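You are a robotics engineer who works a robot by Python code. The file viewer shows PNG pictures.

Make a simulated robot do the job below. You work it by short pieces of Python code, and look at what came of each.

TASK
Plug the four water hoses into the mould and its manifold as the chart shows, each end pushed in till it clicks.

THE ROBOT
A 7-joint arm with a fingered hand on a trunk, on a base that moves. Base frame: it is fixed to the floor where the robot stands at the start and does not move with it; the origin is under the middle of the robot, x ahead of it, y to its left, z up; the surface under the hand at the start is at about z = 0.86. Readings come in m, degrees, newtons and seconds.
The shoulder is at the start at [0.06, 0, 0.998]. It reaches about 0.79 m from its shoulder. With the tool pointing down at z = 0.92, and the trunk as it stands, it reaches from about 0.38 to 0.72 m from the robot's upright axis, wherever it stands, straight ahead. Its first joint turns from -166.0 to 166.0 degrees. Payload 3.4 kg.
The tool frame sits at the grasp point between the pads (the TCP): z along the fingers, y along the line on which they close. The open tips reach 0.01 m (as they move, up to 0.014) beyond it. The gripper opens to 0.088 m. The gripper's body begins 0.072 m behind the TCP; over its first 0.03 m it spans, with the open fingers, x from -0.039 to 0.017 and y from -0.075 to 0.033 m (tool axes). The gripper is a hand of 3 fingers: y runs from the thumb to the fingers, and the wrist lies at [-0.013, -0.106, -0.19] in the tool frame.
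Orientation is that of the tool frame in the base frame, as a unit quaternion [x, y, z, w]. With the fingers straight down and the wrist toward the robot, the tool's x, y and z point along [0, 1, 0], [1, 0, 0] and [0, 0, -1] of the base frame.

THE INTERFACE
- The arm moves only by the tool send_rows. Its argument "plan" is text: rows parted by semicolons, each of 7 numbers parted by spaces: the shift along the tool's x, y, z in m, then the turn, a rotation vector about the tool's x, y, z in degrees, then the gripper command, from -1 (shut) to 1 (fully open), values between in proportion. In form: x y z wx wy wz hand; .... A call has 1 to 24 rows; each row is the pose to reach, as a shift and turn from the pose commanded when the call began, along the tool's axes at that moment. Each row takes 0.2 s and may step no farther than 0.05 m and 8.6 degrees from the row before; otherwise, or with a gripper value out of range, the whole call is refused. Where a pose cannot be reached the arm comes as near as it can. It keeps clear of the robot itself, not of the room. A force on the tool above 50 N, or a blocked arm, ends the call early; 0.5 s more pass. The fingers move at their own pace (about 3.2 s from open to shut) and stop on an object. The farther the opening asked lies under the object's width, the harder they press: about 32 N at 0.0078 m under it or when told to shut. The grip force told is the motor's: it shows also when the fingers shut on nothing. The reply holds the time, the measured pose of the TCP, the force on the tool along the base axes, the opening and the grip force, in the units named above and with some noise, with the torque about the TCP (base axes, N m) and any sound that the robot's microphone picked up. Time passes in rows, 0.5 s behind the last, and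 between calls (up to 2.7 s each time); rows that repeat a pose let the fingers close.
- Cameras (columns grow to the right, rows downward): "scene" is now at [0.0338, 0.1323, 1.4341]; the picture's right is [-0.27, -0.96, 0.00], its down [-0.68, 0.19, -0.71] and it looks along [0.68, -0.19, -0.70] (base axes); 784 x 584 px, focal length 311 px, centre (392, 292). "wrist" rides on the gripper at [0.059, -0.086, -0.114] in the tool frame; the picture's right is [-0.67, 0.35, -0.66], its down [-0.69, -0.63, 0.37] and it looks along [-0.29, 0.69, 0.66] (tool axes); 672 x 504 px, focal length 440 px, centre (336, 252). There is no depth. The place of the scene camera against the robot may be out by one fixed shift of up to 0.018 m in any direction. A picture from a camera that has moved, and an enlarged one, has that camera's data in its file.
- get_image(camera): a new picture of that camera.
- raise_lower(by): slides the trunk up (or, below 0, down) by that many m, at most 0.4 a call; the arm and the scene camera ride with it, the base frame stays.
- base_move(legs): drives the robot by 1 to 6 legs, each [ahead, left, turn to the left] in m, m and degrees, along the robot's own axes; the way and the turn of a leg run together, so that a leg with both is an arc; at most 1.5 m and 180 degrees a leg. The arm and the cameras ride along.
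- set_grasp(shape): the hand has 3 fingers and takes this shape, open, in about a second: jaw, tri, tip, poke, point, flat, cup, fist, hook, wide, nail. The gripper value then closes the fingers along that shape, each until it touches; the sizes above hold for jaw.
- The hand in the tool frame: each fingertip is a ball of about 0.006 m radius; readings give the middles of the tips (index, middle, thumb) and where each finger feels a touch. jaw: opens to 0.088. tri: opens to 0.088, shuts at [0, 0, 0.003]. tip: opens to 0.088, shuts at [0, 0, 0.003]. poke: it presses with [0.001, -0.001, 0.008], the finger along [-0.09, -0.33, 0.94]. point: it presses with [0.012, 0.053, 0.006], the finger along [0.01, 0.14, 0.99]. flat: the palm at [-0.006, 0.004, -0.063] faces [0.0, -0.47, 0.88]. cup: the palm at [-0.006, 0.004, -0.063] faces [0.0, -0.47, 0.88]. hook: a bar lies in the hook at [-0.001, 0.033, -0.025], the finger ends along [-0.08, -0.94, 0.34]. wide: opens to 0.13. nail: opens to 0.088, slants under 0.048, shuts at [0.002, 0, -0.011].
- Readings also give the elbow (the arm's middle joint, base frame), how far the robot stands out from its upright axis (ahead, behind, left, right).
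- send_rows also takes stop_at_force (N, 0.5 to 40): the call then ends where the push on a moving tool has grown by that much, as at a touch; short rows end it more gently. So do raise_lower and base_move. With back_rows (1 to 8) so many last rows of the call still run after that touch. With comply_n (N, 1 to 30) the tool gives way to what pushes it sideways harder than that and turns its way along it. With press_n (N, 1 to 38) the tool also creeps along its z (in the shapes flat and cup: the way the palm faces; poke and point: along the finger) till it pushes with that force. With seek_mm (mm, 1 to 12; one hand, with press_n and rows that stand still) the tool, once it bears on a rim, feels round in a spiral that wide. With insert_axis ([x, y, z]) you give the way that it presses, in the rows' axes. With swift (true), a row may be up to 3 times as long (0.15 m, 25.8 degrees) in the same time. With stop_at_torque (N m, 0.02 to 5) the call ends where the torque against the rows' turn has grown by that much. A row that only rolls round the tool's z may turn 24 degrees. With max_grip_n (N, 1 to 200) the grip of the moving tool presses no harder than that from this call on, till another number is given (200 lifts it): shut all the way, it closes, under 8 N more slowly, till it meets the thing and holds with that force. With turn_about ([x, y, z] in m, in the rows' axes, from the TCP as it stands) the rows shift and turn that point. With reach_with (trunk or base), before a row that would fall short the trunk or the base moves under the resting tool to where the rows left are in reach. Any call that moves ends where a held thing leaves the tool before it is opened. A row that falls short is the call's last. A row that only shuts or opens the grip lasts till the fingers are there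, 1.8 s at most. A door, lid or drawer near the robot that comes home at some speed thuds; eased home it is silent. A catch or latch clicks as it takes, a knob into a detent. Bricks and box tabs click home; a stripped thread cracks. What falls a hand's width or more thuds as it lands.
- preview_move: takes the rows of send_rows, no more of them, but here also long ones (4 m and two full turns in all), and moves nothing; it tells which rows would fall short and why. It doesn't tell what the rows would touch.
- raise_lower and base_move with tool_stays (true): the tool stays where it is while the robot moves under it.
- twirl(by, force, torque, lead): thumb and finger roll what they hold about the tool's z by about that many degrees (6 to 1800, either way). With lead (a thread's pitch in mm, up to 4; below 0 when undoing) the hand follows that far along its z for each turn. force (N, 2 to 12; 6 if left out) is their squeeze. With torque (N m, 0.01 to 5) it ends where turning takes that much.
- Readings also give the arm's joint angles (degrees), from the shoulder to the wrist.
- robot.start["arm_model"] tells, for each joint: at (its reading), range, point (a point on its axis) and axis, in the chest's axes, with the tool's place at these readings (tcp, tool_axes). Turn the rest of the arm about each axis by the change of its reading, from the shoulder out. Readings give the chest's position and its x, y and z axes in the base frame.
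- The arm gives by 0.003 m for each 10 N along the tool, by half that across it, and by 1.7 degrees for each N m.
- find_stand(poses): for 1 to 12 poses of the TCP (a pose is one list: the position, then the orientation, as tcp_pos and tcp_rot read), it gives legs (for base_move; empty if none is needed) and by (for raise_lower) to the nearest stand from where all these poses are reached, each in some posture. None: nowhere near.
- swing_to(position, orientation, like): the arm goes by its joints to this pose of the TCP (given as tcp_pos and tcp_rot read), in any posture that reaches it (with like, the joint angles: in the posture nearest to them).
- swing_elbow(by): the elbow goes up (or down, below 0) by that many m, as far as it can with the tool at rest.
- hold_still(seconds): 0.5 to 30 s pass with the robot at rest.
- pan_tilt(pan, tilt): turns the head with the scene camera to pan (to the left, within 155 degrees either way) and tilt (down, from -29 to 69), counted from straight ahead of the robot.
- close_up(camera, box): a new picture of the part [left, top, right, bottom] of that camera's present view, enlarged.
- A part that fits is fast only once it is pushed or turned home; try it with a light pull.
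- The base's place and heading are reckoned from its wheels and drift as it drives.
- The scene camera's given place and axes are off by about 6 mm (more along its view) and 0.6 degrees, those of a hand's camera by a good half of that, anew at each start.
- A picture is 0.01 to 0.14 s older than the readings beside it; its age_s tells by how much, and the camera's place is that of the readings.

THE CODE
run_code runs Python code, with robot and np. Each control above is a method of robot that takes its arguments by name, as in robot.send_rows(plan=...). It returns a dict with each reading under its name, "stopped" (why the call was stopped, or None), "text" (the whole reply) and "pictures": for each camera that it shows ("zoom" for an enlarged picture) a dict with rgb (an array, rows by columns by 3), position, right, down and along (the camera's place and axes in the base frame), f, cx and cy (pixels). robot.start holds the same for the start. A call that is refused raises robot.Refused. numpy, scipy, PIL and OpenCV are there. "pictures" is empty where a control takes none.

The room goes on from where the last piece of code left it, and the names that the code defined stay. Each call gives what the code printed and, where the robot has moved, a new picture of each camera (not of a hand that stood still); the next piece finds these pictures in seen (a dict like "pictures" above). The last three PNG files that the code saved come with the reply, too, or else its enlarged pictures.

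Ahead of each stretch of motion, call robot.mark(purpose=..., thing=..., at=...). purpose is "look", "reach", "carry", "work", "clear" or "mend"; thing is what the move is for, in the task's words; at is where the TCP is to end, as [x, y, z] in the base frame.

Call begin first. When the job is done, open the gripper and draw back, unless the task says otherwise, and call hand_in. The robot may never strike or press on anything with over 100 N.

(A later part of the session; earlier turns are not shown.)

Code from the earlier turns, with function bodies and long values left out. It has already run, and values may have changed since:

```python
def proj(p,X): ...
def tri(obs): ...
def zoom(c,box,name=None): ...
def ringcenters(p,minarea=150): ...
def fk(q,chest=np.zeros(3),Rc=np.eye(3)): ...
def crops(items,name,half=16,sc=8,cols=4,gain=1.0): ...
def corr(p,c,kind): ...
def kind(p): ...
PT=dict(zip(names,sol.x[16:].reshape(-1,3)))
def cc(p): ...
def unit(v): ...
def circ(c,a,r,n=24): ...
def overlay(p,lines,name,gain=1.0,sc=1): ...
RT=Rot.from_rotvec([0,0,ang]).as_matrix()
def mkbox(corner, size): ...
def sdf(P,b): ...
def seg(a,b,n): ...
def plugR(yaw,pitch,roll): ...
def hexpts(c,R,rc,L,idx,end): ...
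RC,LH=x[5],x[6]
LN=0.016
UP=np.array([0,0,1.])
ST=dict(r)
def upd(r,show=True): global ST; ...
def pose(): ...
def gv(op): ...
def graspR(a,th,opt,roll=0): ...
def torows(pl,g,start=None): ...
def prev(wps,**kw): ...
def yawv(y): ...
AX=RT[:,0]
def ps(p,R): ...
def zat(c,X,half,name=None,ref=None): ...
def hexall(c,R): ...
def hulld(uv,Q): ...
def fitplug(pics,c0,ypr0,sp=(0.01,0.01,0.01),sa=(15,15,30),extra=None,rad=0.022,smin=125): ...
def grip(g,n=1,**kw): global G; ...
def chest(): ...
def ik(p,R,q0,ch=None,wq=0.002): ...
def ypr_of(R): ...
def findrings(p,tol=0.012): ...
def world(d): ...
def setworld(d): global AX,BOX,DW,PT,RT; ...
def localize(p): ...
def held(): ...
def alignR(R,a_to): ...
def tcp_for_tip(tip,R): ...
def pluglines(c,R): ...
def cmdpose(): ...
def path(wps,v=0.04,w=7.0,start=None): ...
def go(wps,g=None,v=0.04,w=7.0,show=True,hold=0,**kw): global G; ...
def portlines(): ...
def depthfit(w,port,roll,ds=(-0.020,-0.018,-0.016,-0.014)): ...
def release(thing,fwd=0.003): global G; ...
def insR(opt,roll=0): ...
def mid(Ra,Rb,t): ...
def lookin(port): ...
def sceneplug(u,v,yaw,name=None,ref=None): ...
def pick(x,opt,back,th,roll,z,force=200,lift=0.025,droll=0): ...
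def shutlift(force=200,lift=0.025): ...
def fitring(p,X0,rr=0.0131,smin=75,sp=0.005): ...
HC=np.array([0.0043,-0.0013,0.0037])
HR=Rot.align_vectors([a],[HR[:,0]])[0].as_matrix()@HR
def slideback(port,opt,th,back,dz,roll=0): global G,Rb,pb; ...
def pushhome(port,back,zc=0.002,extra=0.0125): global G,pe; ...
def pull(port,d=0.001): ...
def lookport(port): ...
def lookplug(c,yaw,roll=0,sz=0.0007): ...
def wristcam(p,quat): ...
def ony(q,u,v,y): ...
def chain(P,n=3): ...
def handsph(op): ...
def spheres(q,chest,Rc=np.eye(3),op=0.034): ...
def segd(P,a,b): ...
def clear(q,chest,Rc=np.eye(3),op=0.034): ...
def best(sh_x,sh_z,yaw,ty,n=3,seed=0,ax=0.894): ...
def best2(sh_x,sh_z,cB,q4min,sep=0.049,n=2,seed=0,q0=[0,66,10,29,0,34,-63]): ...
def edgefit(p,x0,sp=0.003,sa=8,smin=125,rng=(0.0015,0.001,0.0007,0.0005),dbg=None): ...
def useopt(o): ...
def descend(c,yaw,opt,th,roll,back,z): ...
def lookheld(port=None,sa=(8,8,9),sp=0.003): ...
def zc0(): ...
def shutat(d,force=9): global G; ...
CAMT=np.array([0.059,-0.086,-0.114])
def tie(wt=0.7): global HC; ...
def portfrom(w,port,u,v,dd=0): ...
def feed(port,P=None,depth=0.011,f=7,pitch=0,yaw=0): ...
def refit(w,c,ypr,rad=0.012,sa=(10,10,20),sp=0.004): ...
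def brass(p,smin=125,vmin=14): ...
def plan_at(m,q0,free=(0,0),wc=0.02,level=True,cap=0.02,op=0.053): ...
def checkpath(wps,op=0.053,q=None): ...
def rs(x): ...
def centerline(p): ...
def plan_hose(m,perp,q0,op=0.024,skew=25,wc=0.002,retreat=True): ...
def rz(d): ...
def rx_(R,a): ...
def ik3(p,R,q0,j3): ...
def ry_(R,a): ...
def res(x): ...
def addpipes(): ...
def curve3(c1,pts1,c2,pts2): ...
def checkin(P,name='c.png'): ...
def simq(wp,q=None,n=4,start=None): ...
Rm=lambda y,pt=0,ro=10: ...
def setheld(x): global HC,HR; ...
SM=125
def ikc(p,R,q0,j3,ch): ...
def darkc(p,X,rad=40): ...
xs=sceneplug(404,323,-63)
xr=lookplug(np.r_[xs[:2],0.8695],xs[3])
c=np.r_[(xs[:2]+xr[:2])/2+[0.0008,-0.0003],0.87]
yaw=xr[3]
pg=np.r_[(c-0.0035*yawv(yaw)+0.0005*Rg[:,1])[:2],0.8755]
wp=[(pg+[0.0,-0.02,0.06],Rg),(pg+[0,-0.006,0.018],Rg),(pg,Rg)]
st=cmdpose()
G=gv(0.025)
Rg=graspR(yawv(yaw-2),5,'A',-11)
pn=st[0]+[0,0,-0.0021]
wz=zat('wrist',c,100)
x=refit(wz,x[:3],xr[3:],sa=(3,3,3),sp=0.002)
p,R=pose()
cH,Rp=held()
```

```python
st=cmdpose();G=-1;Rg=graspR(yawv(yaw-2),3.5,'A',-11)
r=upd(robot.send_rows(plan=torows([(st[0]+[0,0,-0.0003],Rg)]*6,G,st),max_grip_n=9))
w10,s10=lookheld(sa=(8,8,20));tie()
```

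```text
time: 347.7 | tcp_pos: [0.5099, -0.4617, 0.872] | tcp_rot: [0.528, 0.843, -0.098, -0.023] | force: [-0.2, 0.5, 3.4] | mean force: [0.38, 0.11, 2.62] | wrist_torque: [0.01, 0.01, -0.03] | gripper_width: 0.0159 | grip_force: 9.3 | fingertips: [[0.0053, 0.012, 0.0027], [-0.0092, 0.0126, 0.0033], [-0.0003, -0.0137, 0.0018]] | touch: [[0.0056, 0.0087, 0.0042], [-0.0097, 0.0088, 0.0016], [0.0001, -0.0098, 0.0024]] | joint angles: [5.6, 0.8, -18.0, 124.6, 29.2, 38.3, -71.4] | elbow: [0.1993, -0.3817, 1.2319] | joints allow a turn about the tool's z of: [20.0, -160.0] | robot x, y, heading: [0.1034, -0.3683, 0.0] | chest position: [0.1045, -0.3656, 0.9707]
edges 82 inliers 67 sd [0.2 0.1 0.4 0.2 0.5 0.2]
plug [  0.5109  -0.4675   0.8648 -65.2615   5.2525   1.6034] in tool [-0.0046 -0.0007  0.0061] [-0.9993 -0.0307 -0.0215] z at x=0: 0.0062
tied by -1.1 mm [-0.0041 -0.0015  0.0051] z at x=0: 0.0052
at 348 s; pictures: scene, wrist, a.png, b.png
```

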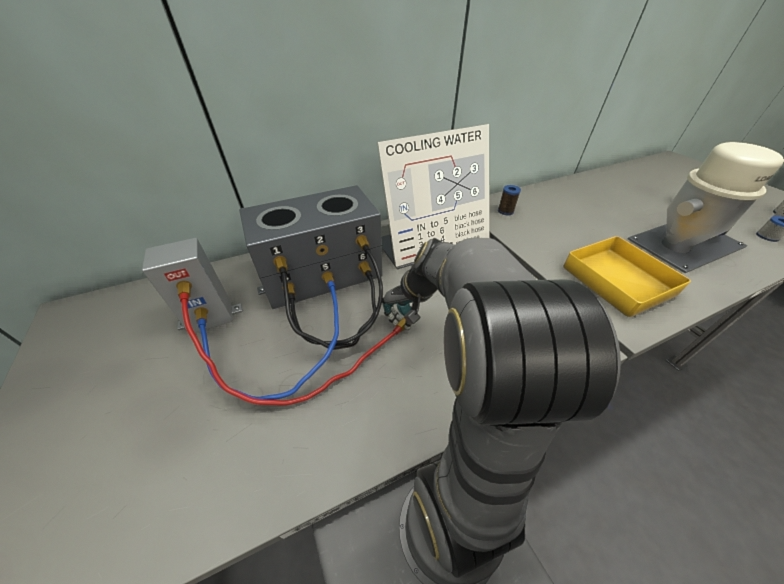

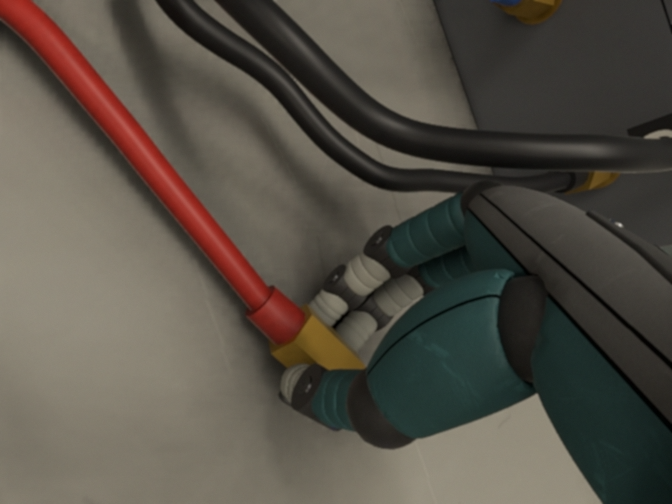

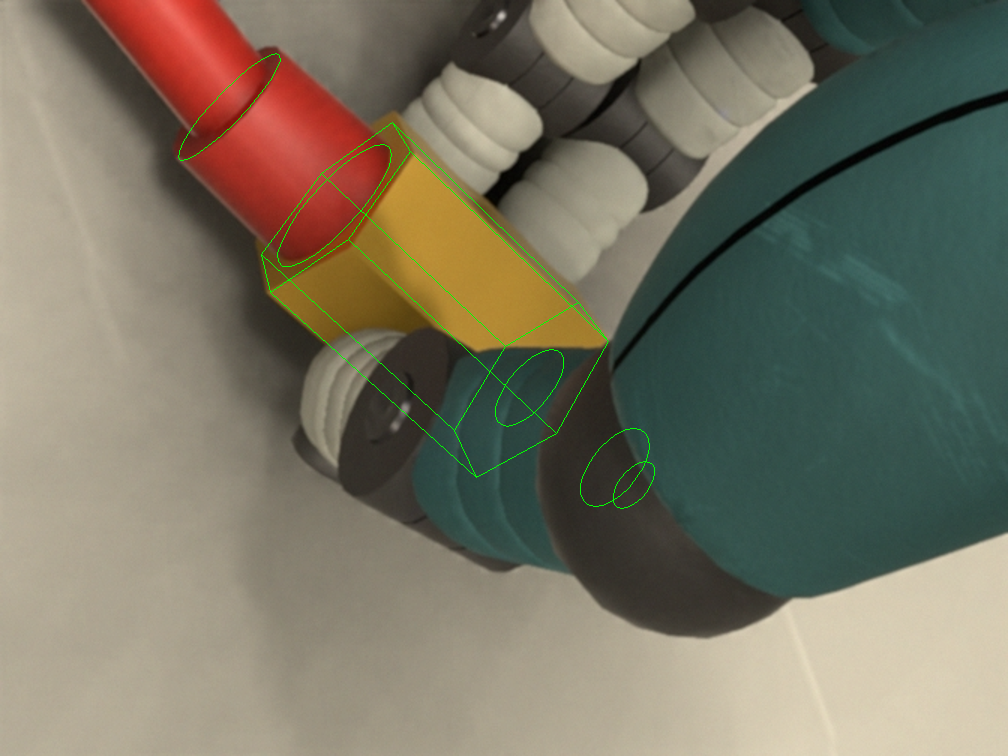

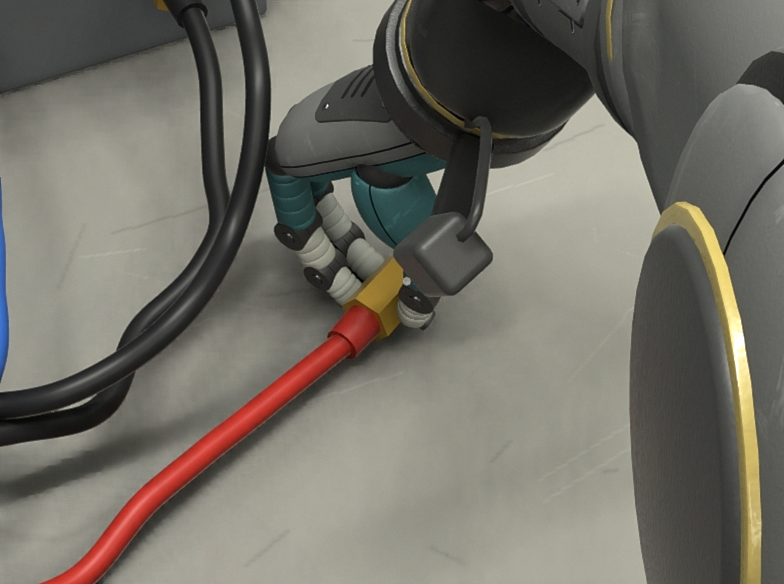

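```python
def bestfit(w,c0,ypr0):
    out=[]
    for dr in (-6,0,6):
        for dz in (0,0.0015):
            x_=edgefit(w,np.r_[c0+[0,0,dz],np.array(ypr0)+[0,0,dr]],sp=0.003,sa=6,smin=SM,rng=(0.002,0.0013,0.0008,0.0005));out.append(x_);print(x_)
    return out
o=bestfit(w10,np.array([0.5088,-0.4655,0.8695]),[-65,4,3])
```

```text
edges 85 inliers 70 sd [0.3 0.1 0.5 0.3 0.5 0.2]
[  0.5117  -0.4675   0.8635 -64.3778   3.9077   2.0305]
edges 74 inliers 72 sd [0.2 0.1 0.3 0.2 0.3 0.2]
[  0.5085  -0.4653   0.8695 -62.7172  -0.012    5.7378]
edges 82 inliers 64 sd [0.2 0.1 0.4 0.2 0.5 0.2]
[  0.5107  -0.4675   0.8651 -65.3045   5.2801   1.6048]
edges 85 inliers 70 sd [0.2 0.1 0.4 0.2 0.5 0.2]
[  0.5108  -0.4675   0.865  -65.2849   5.3067   1.5952]
edges 83 inliers 70 sd [0.2 0.1 0.4 0.2 0.5 0.2]
[  0.5109  -0.4675   0.8648 -65.1424   5.0044   1.7456]
edges 83 inliers 67 sd [0.3 0.1 0.5 0.3 0.5 0.2]
[  0.5113  -0.4675   0.8641 -64.6791   4.0246   1.9334]
at 348 s; pictures: none, as the robot has not moved
```

```python
x=o[1];setheld(x);print(HC,HR[:,0],zc0());overlay(w10,pluglines(x[:3],plugR(*x[3:])),'c.png',1.4,sc=1.3)
wa=zoom('wrist',[230,270,410,405],'a.png')
robot.mark(purpose='carry',thing='red hose end to port 2',at=(PT['2']-0.05*AX).tolist())
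Rm=lambda y,pt=0,ro=-11: graspR(plugR(y,pt,0)[:,0],3.5,'A',ro)
p0=cmdpose()[0]
r=go([(p0+[0,0,0.014],Rm(-64,1)),(p0+[-0.006,-0.002,0.06],Rm(-58,8))],v=0.016,max_grip_n=11)
wb=zoom('wrist',[230,270,410,405],'b.png')
```

```text
[-0.0018 -0.0029  0.0015] [-0.9977  0.0303  0.0603] 0.001384416105066199
time: 349.6 | tcp_pos: [0.5036, -0.463, 0.9311] | tcp_rot: [0.483, 0.864, -0.134, 0.041] | force: [0.0, 0.3, 0.4] | wrist_torque: [-0.01, 0.03, -0.04] | gripper_width: 0.0153 | grip_force: 10.9 | fingertips: [[0.0053, 0.012, 0.0027], [-0.0102, 0.0126, 0.003], [-0.0003, -0.0137, 0.0018]] | touch: [[0.0051, 0.0086, 0.001], [-0.01, 0.009, 0.0014], [-0.0001, -0.009, 0.0027]] | joint angles: [5.0, -9.7, -15.8, 123.7, 17.3, 42.7, -67.1] | elbow: [0.1544, -0.3756, 1.2308] | joints allow a turn about the tool's z of: [180.0, -140.0] | robot x, y, heading: [0.1034, -0.3683, 0.0] | chest position: [0.1045, -0.3656, 0.9707]
at 350 s; pictures: scene, wrist, c.png, a.png, b.png
```

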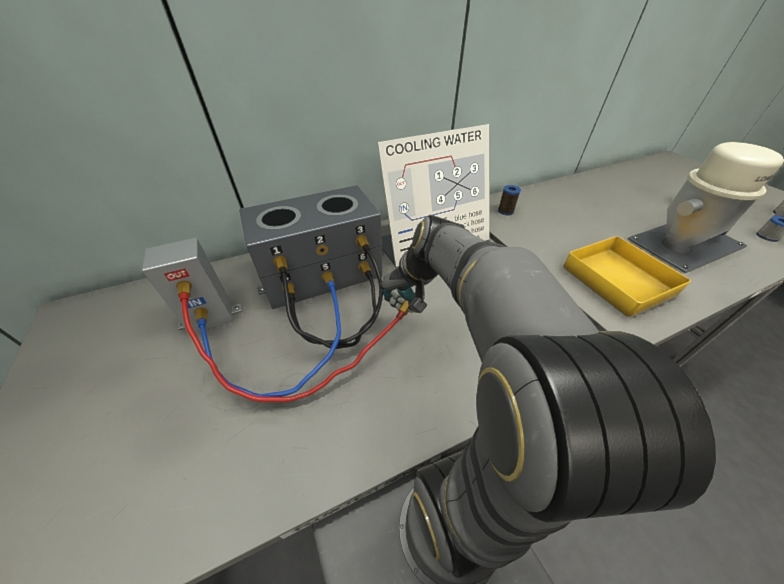

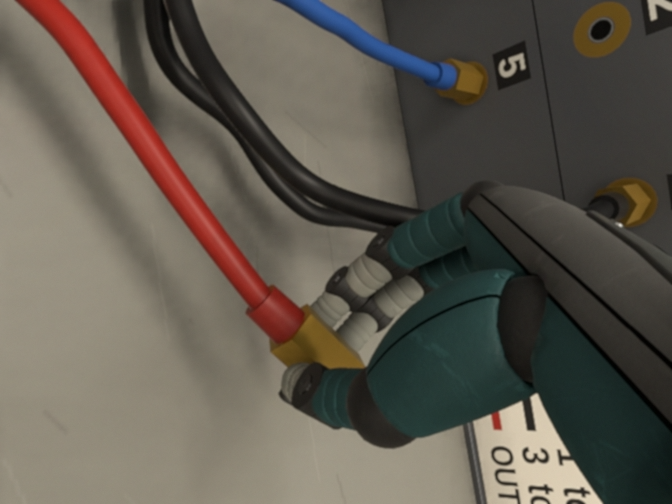

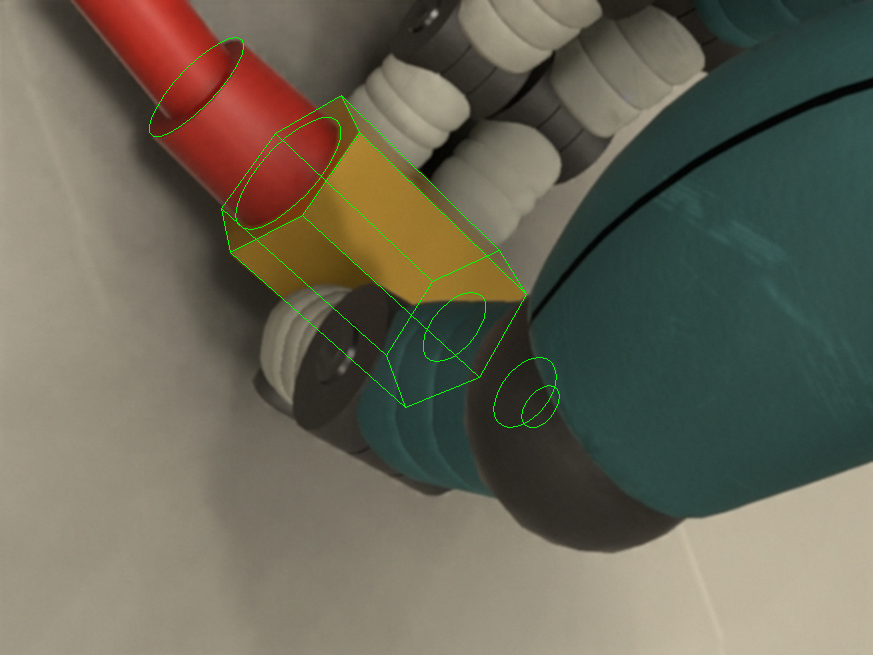

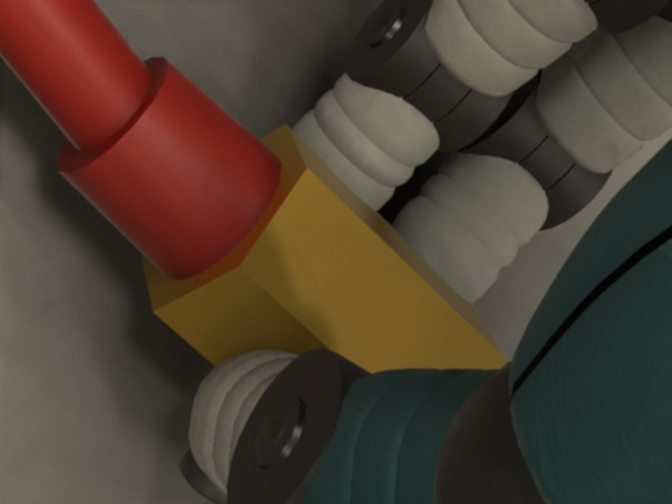

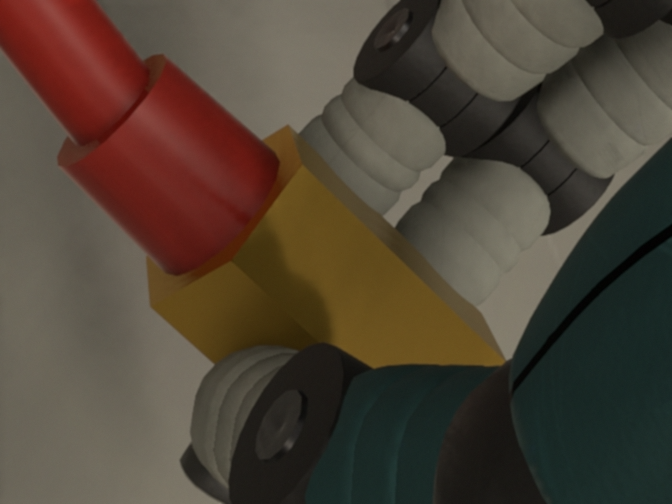

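```python
Ri=insR('A',-8);pi_=tcp_for_tip(PT['2']-0.021*AX,Ri);print(pi_)
wp=[([0.505,-0.445,0.98],Rm(-46,12)),([0.555,-0.378,1.0],Rm(-20,8,-10)),(pi_+[-0.022,-0.002,0.002],Rm(-6,3,-8)),(pi_,Ri)]
cl=checkpath(wp,op=0.016);simq(wp,n=0);prev(wp)
r=go(wp,v=0.022,w=5,max_grip_n=12)
cH,Rp=held();w10=zat('wrist',cH+0.012*Rp[:,0],140)
o=[]
for pt in (0,4,8):
    o.append(edgefit(w10,np.r_[cH,ypr_of(Rp)+np.array([0,pt,3])],sp=0.003,sa=6,smin=SM,rng=(0.002,0.0013,0.0008,0.0005)));print(o[-1])
overlay(w10,pluglines(o[1][:3],plugR(*o[1][3:]))+portlines(),'a.png',1.6,sc=1.5)
s10=zat('scene',cH,66,'b.png')
```

```text
[ 0.6296 -0.3483  0.9911]
worst (-0.0048, ('fing', 'p3'), array([ 0.504, -0.462,  0.938])) end q [  -0.   28.  -12.   67.   35.   87. -101.]
end [  -0.   28.  -12.   67.   35.   87. -101.] 0.0
11 rows: every row is in reach
fingertips at the last pose, as now bent (base frame): [[0.625, -0.338, 0.987], [0.64, -0.337, 0.988], [0.628, -0.363, 0.992]]
time: 352.8 | tcp_pos: [0.6302, -0.3466, 0.9917] | tcp_rot: [0.023, 0.997, -0.072, 0.027] | force: [-0.1, 0.5, -0.8] | wrist_torque: [-0.03, -0.03, -0.03] | gripper_width: 0.016 | grip_force: 12.2 | fingertips: [[0.0053, 0.012, 0.0027], [-0.0087, 0.0122, 0.0024], [0.0004, -0.0137, 0.0021]] | touch: [[0.0056, 0.0097, 0.0028], [-0.0087, 0.0087, 0.0024], [0.0011, -0.0104, 0.003]] | joint angles: [-0.9, 28.8, -12.3, 65.8, 35.0, 87.4, -100.6] | elbow: [0.3195, -0.3706, 1.1822] | joints allow a turn about the tool's z of: [210.0, -30.0] | robot x, y, heading: [0.1034, -0.3683, 0.0] | chest position: [0.1053, -0.3658, 0.9701]
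edges 105 inliers 101 sd [0.1 0.1 0.2 0.2 0.3 0.2]
[ 0.6327 -0.3489  0.9881 -3.1696  4.5704  9.5292]
edges 106 inliers 103 sd [0.1 0.1 0.2 0.2 0.3 0.2]
[ 0.6326 -0.349   0.9882 -3.191   4.5762  9.5051]
edges 105 inliers 101 sd [0.1 0.1 0.2 0.2 0.3 0.2]
[ 0.6327 -0.349   0.9881 -3.1822  4.5862  9.5418]
at 353 s; pictures: scene, wrist, a.png, b.png
```

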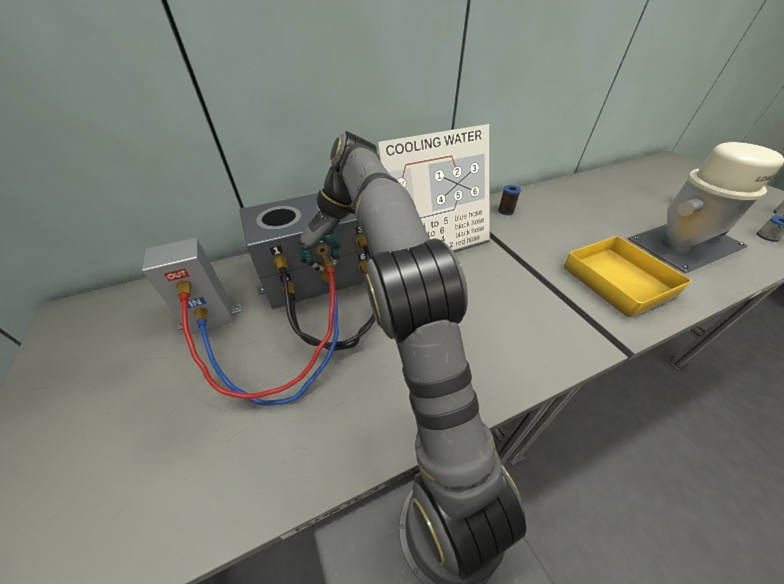

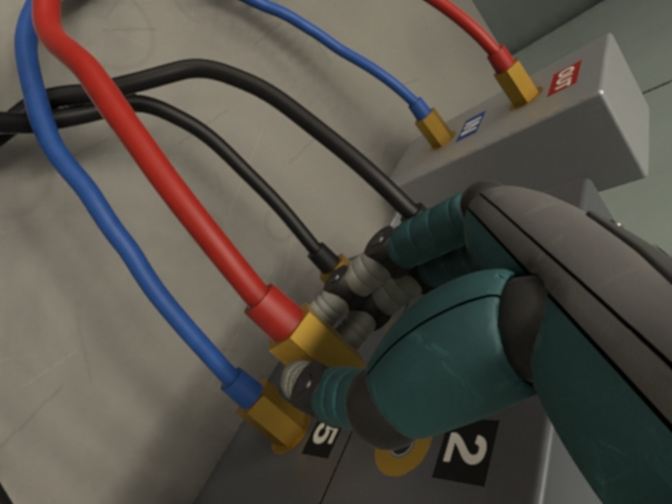

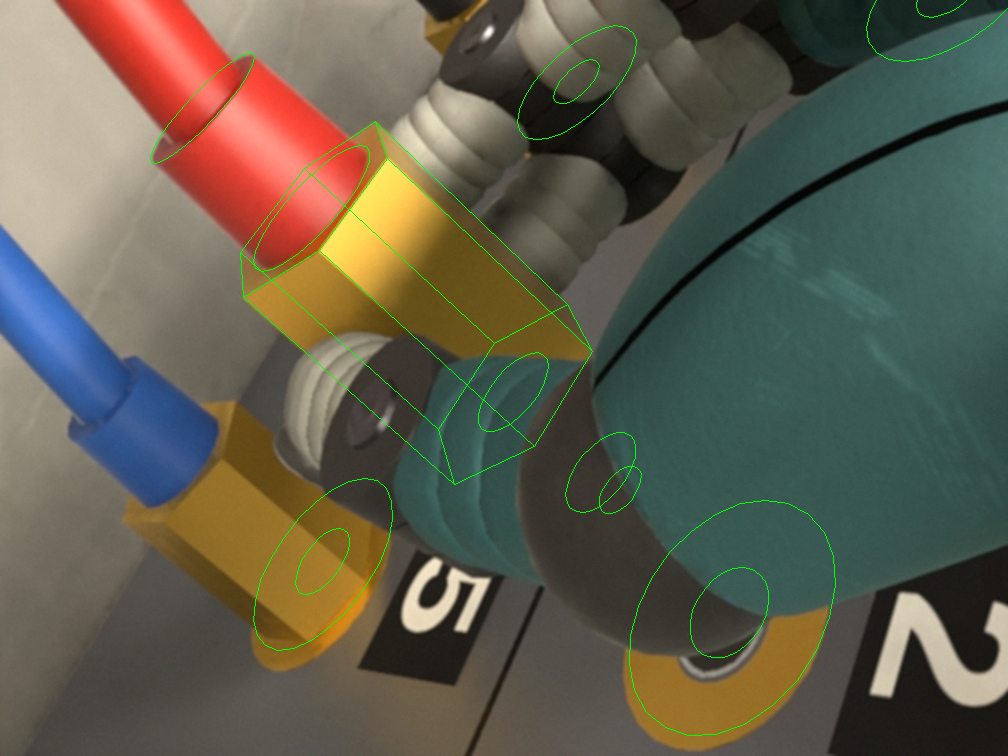

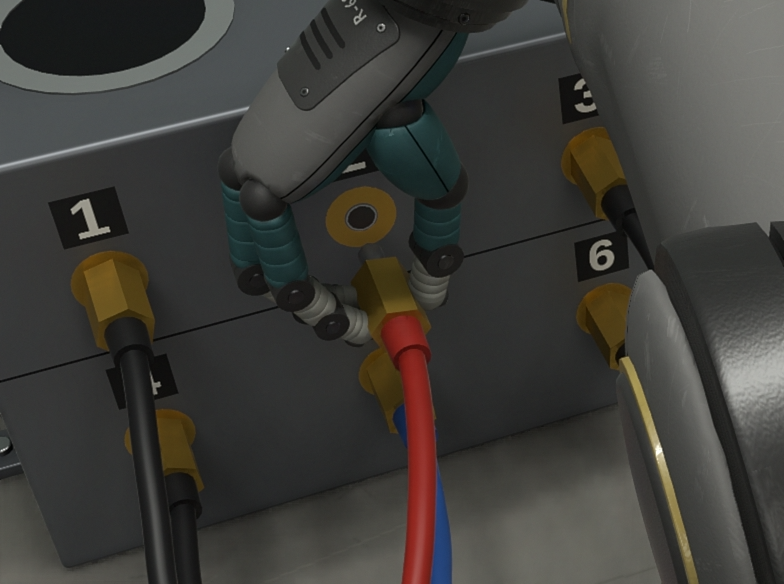

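```python
x=o[1];setheld(x);tie()
P=portfrom(w10,'2',725,628)
Pt,e=tri([(cc(w10),725/1.5,628/1.5),(cc(s10),360.5,216.5)]);print('port tri',Pt,e)
Rp=plugR(*x[3:]);tipw=x[:3]+Rp[:,0]*(LH/2+LN-0.003)
Tt,e=tri([(cc(w10),*proj(cc(w10),tipw)),(cc(s10),371.5,254)]);print('tip tri',Tt,e,'fit',tipw)
p,R=pose();pc=np.array(w10['position'])-R@CAMT;print('cam-pose',pc-p,'cmd-pose',cmdpose()[0]-p)
cH,Rp=held();print('held tip (cam frame)',cH+pc-p+Rp[:,0]*(LH/2+LN-0.003))
Ri=alignR(R,unit(AX+UP*np.radians(2)));q,e=ik3(tcp_for_tip(P+0.009*AX,Ri),Ri,ST['joint angles'],-12);print(q.round(),e,{k:round(v,4) for k,v in sorted(clear(q,*chest(),op=0.016)[2].items(),key=lambda kv:kv[1])[:3]})
```

```text
tied by 0.8 mm [-0.002 -0.002  0.002] z at x=0: 0.0020
port [ 0.6832 -0.354   0.9895] [ 0.6823 -0.3527  0.9902]
port tri [ 0.6848 -0.3533  0.9867] [0.000876375757213695, 0.0008763757572136161]
tip tri [ 0.6603 -0.35    0.988 ] [0.0009541700111324825, 0.0009541700111325637] fit [ 0.6595 -0.3505  0.9903]
cam-pose [ 0.0009  0.0003 -0.0027] cmd-pose [-0.0005 -0.0017 -0.0009]
held tip (cam frame) [ 0.6599 -0.3501  0.9896]
[  2.  42. -12.  45.  37.  97. -97.] 1.2172701518495831e-13 {('fing', 'mould'): 0.0049, ('palm', 'mould'): 0.0081, ('fing', 'p1'): 0.0375}
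at 353 s; pictures: scene, wrist
```

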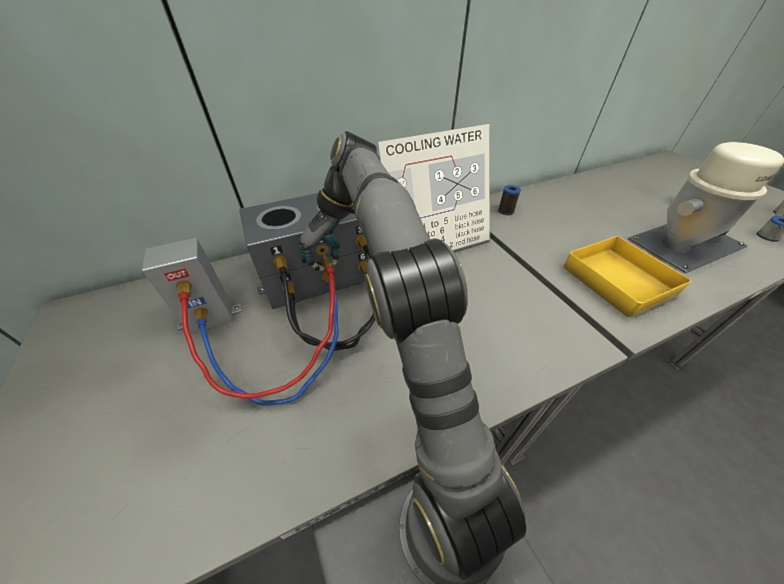

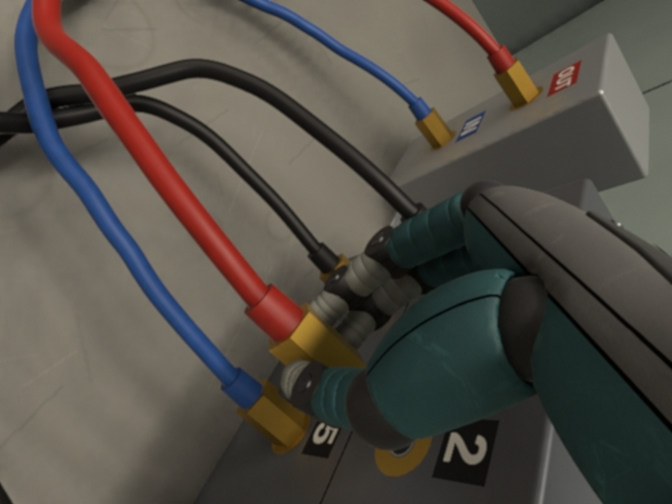

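```python
P=np.array([0.6832,-0.3545,0.9898]);PT['2']=P.copy()
r=go([(tcp_for_tip(P-0.010*AX,Ri),Ri),(tcp_for_tip(P-0.004*AX,Ri),Ri)],v=0.005,w=3,max_grip_n=12)
cH,Rp=held();w10=zat('wrist',cH+0.012*Rp[:,0],140)
x=edgefit(w10,np.r_[cH,ypr_of(Rp)],sp=0.003,sa=6,smin=SM,rng=(0.002,0.0013,0.0008,0.0005));print(x);setheld(x);tie()
overlay(w10,pluglines(x[:3],plugR(*x[3:]))+portlines(),'a.png',1.6,sc=1.5)
p,R=pose();pc=np.array(w10['position'])-R@CAMT;cH,Rp=held();print('tip (cam frame)',cH+pc-p+Rp[:,0]*(LH/2+LN),'cmd-cam',cmdpose()[0]-pc,np.array(proj(cc(w10),P))*1.5)
s10=zat('scene',P-0.01*AX,33,'b.png')
```

```text
time: 354.3 | tcp_pos: [0.6475, -0.3519, 0.9904] | tcp_rot: [0.005, 0.997, -0.071, 0.007] | force: [-1.2, 0.2, -0.4] | wrist_torque: [-0.01, 0.0, 0.04] | gripper_width: 0.016 | grip_force: 12.2 | fingertips: [[0.0053, 0.012, 0.0027], [-0.0087, 0.0122, 0.0024], [0.0004, -0.0137, 0.0021]] | touch: [[0.0051, 0.0089, 0.0022], [-0.0087, 0.0086, 0.0024], [0.0005, -0.0093, 0.0025]] | joint angles: [1.2, 37.7, -11.5, 52.2, 35.7, 94.6, -98.8] | elbow: [0.3498, -0.3803, 1.1545] | joints allow a turn about the tool's z of: [200.0, -20.0] | robot x, y, heading: [0.1034, -0.3683, 0.0] | chest position: [0.1053, -0.3658, 0.9701]
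edges 118 inliers 116 sd [0.1 0.1 0.2 0.2 0.3 0.2]
[ 0.6482 -0.3533  0.9869 -1.2007  2.0813  9.3297]
tied by 1.0 mm [-0.0019 -0.002   0.0024] z at x=0: 0.0025
tip (cam frame) [ 0.6786 -0.3534  0.9869] cmd-cam [ 0.0005 -0.0012  0.0025] [650.592  507.8254]
at 354 s; pictures: scene, wrist, a.png, b.png
```

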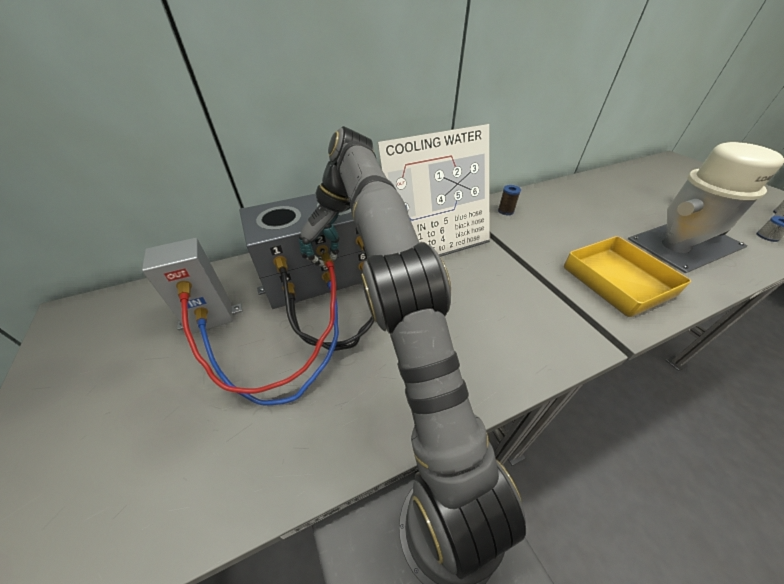

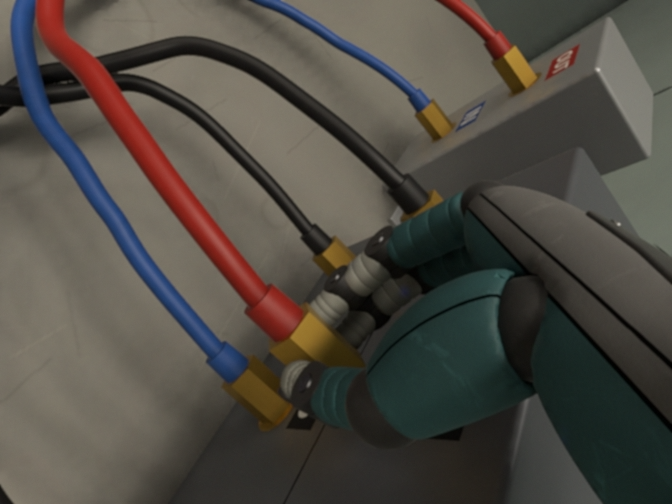

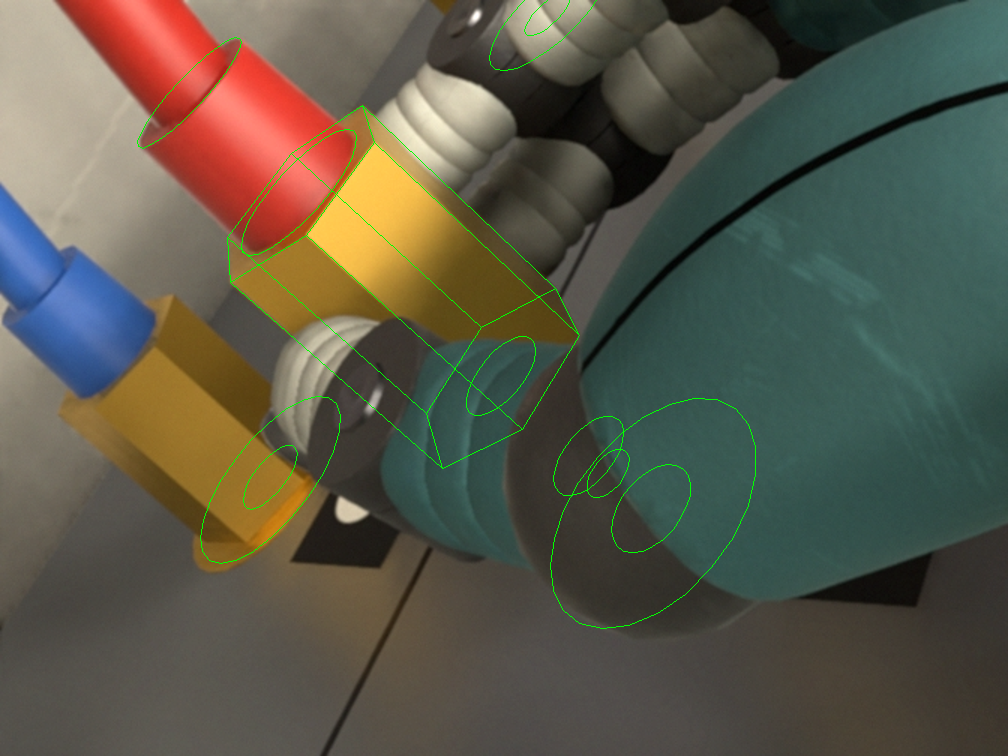

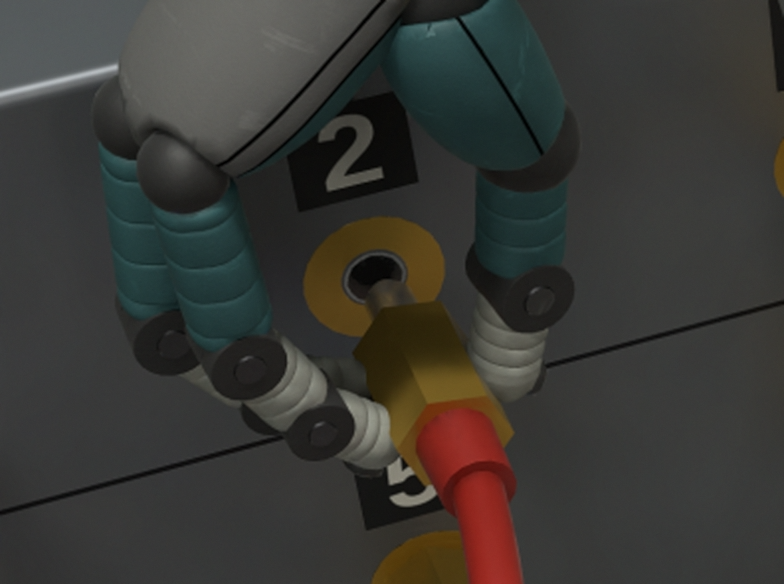

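```python
st=cmdpose();d=np.array([0,0.0007,0.001])
robot.mark(purpose='work',thing='push the red hose end into port 2 till it clicks',at=(st[0]+0.02*AX).tolist())
r=go([(st[0]+d+0.002*AX,st[1]),(st[0]+d+0.0155*AX,st[1])],v=0.0025,w=1.5,stop_at_force=7,max_grip_n=12)
cH,Rp=held();w10=zat('wrist',cH+0.012*Rp[:,0],140)
x=edgefit(w10,np.r_[cH,ypr_of(Rp)],sp=0.003,sa=6,smin=SM,rng=(0.002,0.0013,0.0008,0.0005));print(x);setheld(x)
cH,Rp=held();print('tip-port',(RT.T@(cH+Rp[:,0]*(LH/2+LN)-P)*1000).round(1))
overlay(w10,pluglines(x[:3],plugR(*x[3:])),'a.png',1.6,sc=1.2)
s10=zat('scene',P-0.01*AX,33,'b.png')
```

```text
time: 356.1 | tcp_pos: [0.662, -0.3517, 0.9917] | tcp_rot: [0.005, 0.997, -0.071, 0.007] | force: [-5.6, 1.4, -0.9] | wrist_torque: [-0.05, 0.01, 0.03] | gripper_width: 0.0161 | grip_force: 11.3 | fingertips: [[0.0051, 0.0131, 0.0031], [-0.0093, 0.013, 0.0037], [0.0017, -0.0138, 0.0024]] | touch: [[0.0049, 0.009, 0.0024], [-0.0097, 0.0084, 0.0023], [0.0012, -0.0096, 0.0032]] | joint angles: [2.4, 43.9, -10.9, 41.9, 36.5, 98.0, -96.3] | elbow: [0.3702, -0.3844, 1.133] | joints allow a turn about the tool's z of: [190.0, 0.0] | robot x, y, heading: [0.1033, -0.3683, 0.0] | chest position: [0.1036, -0.3664, 0.9707]
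edges 45 inliers 40 sd [0.3 0.4 0.7 0.3 0.4 0.3]
[ 0.668  -0.3501  0.9835 -8.6503 12.0886  6.8393]
tip-port [13.6 -1.3  1. ]
at 356 s; pictures: scene, wrist, a.png, b.png
```

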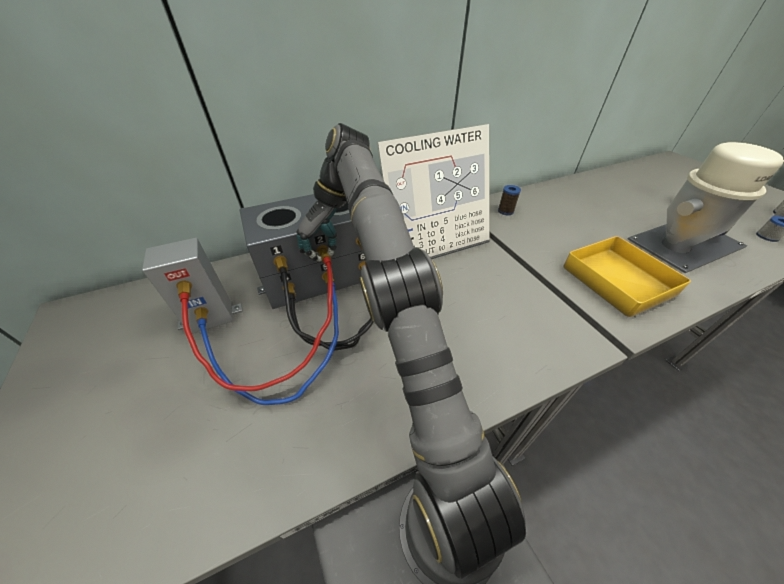

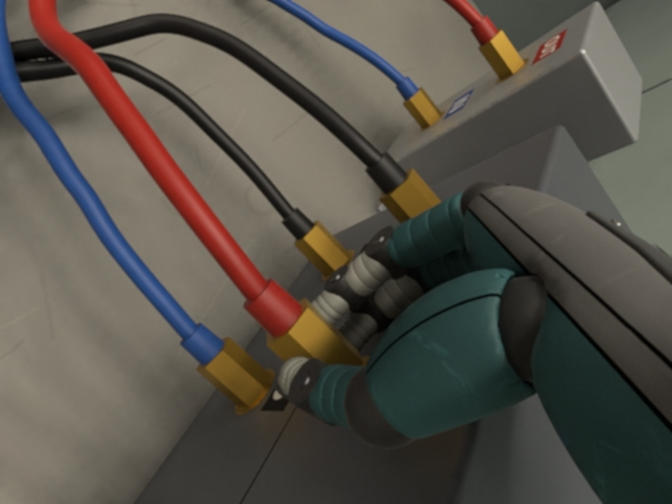

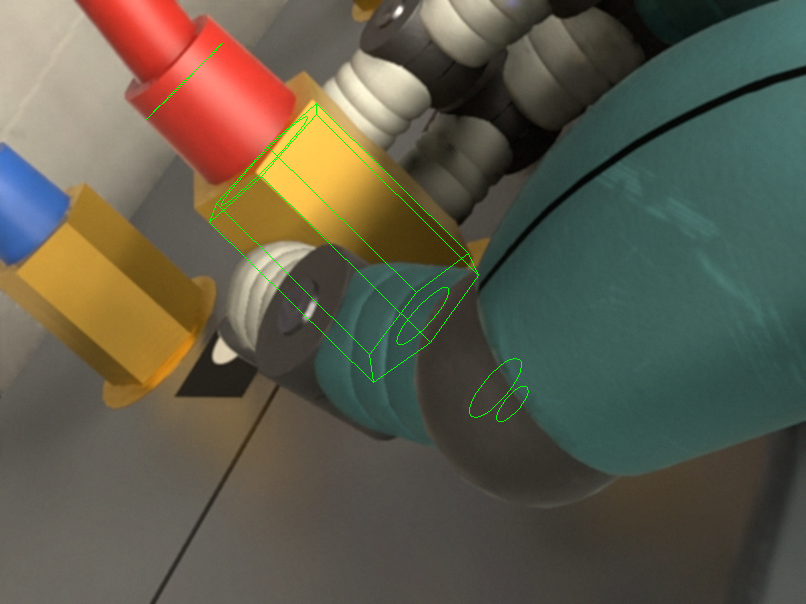

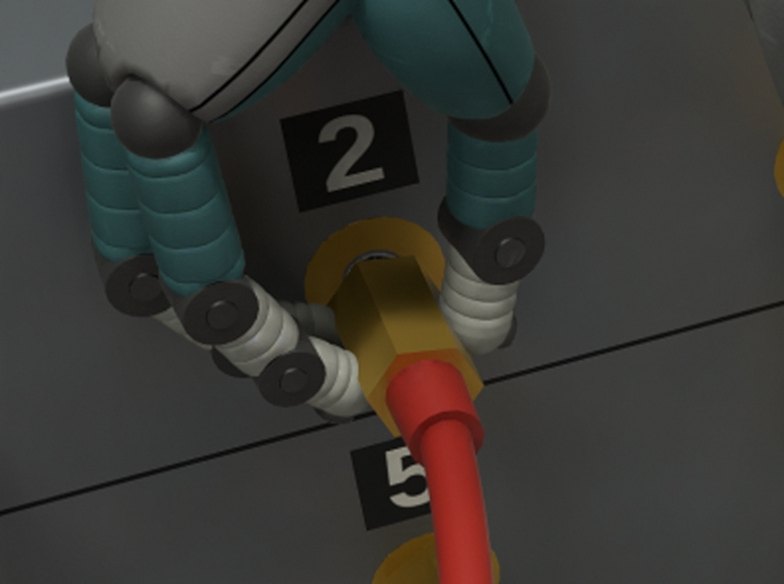

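```python
x=edgefit(w10,np.r_[0.661,-0.3535,0.9885,-1.2,1.5,9],sp=0.002,sa=4,smin=SM,rng=(0.002,0.0013,0.0008,0.0005));print(x)
if abs(x[3]+1.2)>4 or abs(x[4]-1.5)>4: x=np.r_[0.661,-0.3535,0.9885,-1.2,1.5,9]
setheld(x);cH,Rp=held();print(cH,'tip-port',(RT.T@(cH+Rp[:,0]*(LH/2+LN)-P)*1000).round(1))
slideback('2','A',20,0.019,-0.001,roll=-8)
s10=zat('scene',P-0.01*AX,33,'b.png')
```

```text
edges 106 inliers 101 sd [0.1 0.1 0.2 0.2 0.3 0.2]
[ 0.6619 -0.3519  0.9896 -2.0355  1.435  10.2331]
[ 0.6617 -0.3536  0.9907] tip-port [8.4 0.1 1.6]
time: 358.5 | tcp_pos: [0.6428, -0.3514, 0.9879] | tcp_rot: [-0.002, 0.982, -0.072, 0.173] | force: [0.0, -0.8, 0.9] | wrist_torque: [-0.03, 0.04, 0.04] | gripper_width: 0.0259 | grip_force: 0.1 | fingertips: [[0.0052, 0.0179, 0.0035], [-0.0088, 0.0191, 0.0035], [-0.0002, -0.0186, 0.0012]] | joint angles: [0.3, 18.9, -10.1, 81.8, 37.2, 70.3, -116.5] | elbow: [0.2825, -0.3741, 1.2067] | joints allow a turn about the tool's z of: [70.0, -90.0] | robot x, y, heading: [0.1034, -0.3683, 0.0] | chest position: [0.104, -0.3666, 0.9707]
edges 65 inliers 63 sd [0.4 0.3 0.4 0.4 0.4 0.3]
[ 0.6619 -0.3513  0.9893 -1.5244  2.8574 10.5028] in tool [-0.0187 -0.0025  0.005 ] [-0.9548 -0.0124  0.2971] axis at tool x=0: [ 0.     -0.0022 -0.0008] tip-port [ 8.7 -0.1  1.6]
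at 358 s; pictures: scene, wrist, a.png, b.png
```

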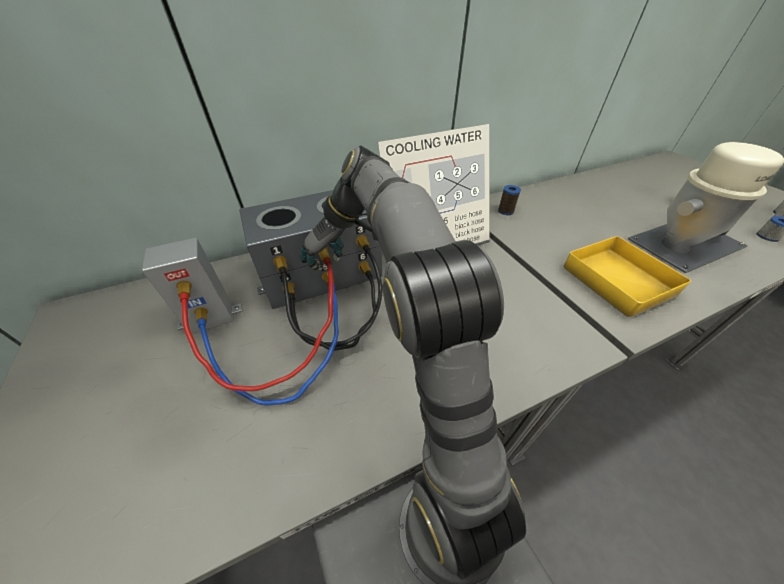

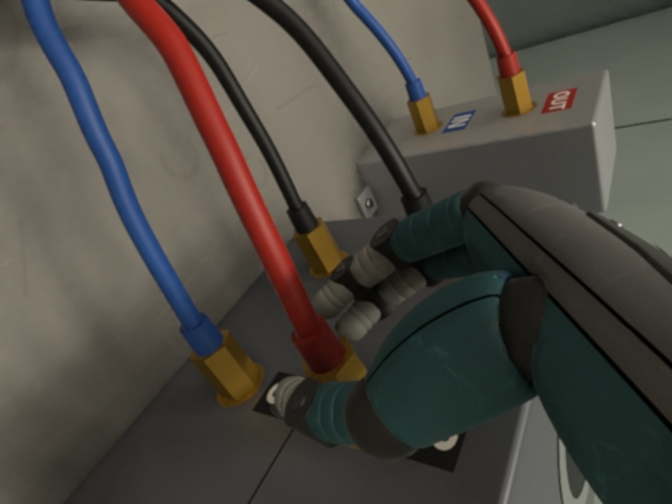

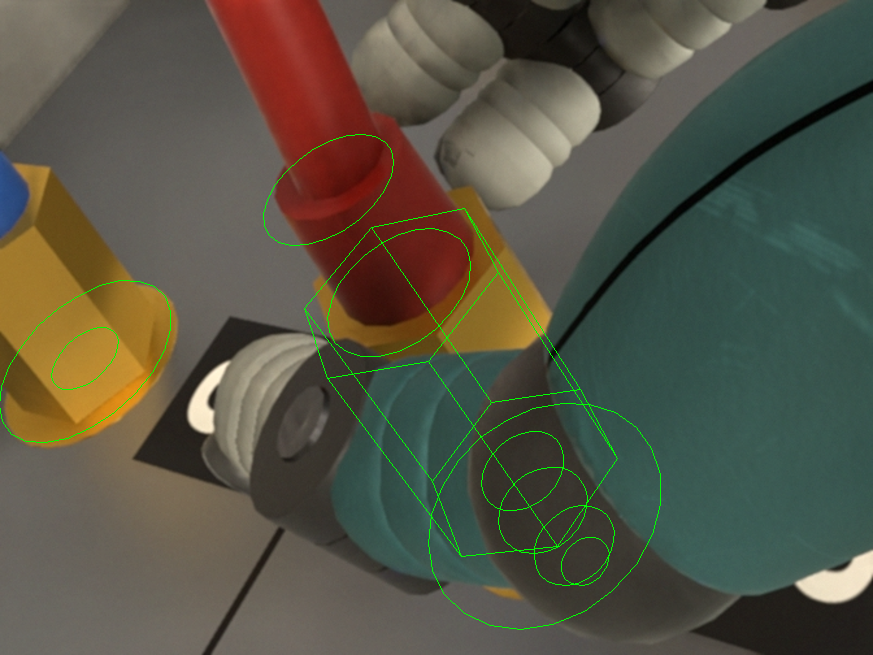

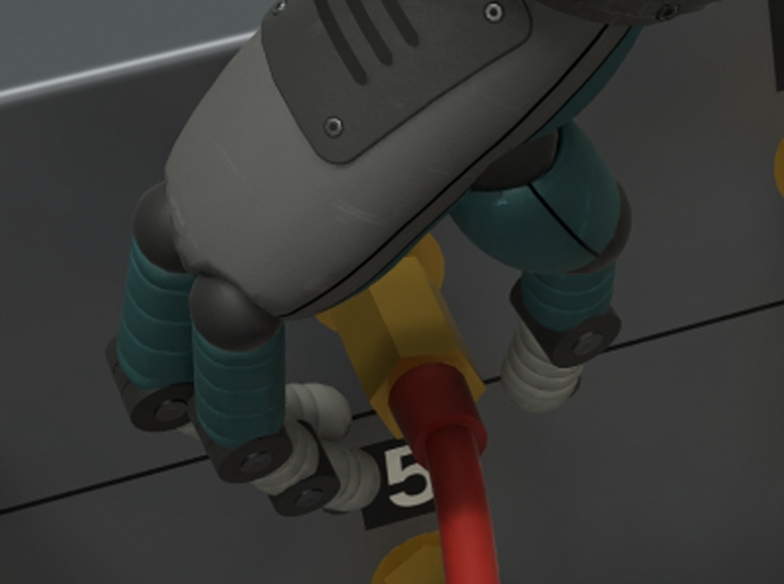

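```python
GAP=0.016-0.008
r=pushhome('2',0.019,zc=0.003)
```

```text
time: 359.7 | tcp_pos: [0.6434, -0.3518, 0.9908] | tcp_rot: [-0.003, 0.982, -0.073, 0.174] | force: [-0.5, -0.5, -1.0] | mean force: [-0.63, 0.38, 0.09] | wrist_torque: [0.0, 0.04, 0.02] | gripper_width: 0.0133 | grip_force: 31.9 | fingertips: [[0.0053, 0.0084, 0.003], [-0.0095, 0.0131, 0.0023], [0.0013, -0.0114, 0.002]] | touch: [[0.0042, 0.0065, 0.0018], [-0.0089, 0.0087, 0.0017], [0.0006, -0.0086, 0.0022]] | joint angles: [0.3, 19.0, -10.1, 81.1, 37.1, 70.8, -116.1] | elbow: [0.2832, -0.3735, 1.2066] | joints allow a turn about the tool's z of: [70.0, -80.0] | robot x, y, heading: [0.1034, -0.3683, 0.0] | chest position: [0.104, -0.3667, 0.9707]
time: 361.5 | tcp_pos: [0.6556, -0.3521, 0.9942] | tcp_rot: [-0.003, 0.983, -0.068, 0.168] | force: [-24.7, 1.9, -0.6] | wrist_torque: [0.07, 0.11, 0.32] | gripper_width: 0.011 | grip_force: 31.7 | fingertips: [[0.0063, 0.0106, 0.0029], [-0.0101, 0.0118, 0.0024], [0.0052, -0.0096, 0.0007]] | touch: [[0.0056, 0.0077, 0.0031], [-0.011, 0.0088, 0.0063], [0.0052, -0.0067, 0.0023]] | joint angles: [1.1, 23.4, -9.8, 74.6, 37.6, 73.6, -114.7] | elbow: [0.2991, -0.3754, 1.1946] | joints allow a turn about the tool's z of: [70.0, -50.0] | robot x, y, heading: [0.1032, -0.3683, 0.0] | chest position: [0.1009, -0.3665, 0.9706] | heard: snap
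at 362 s; pictures: scene, wrist
```

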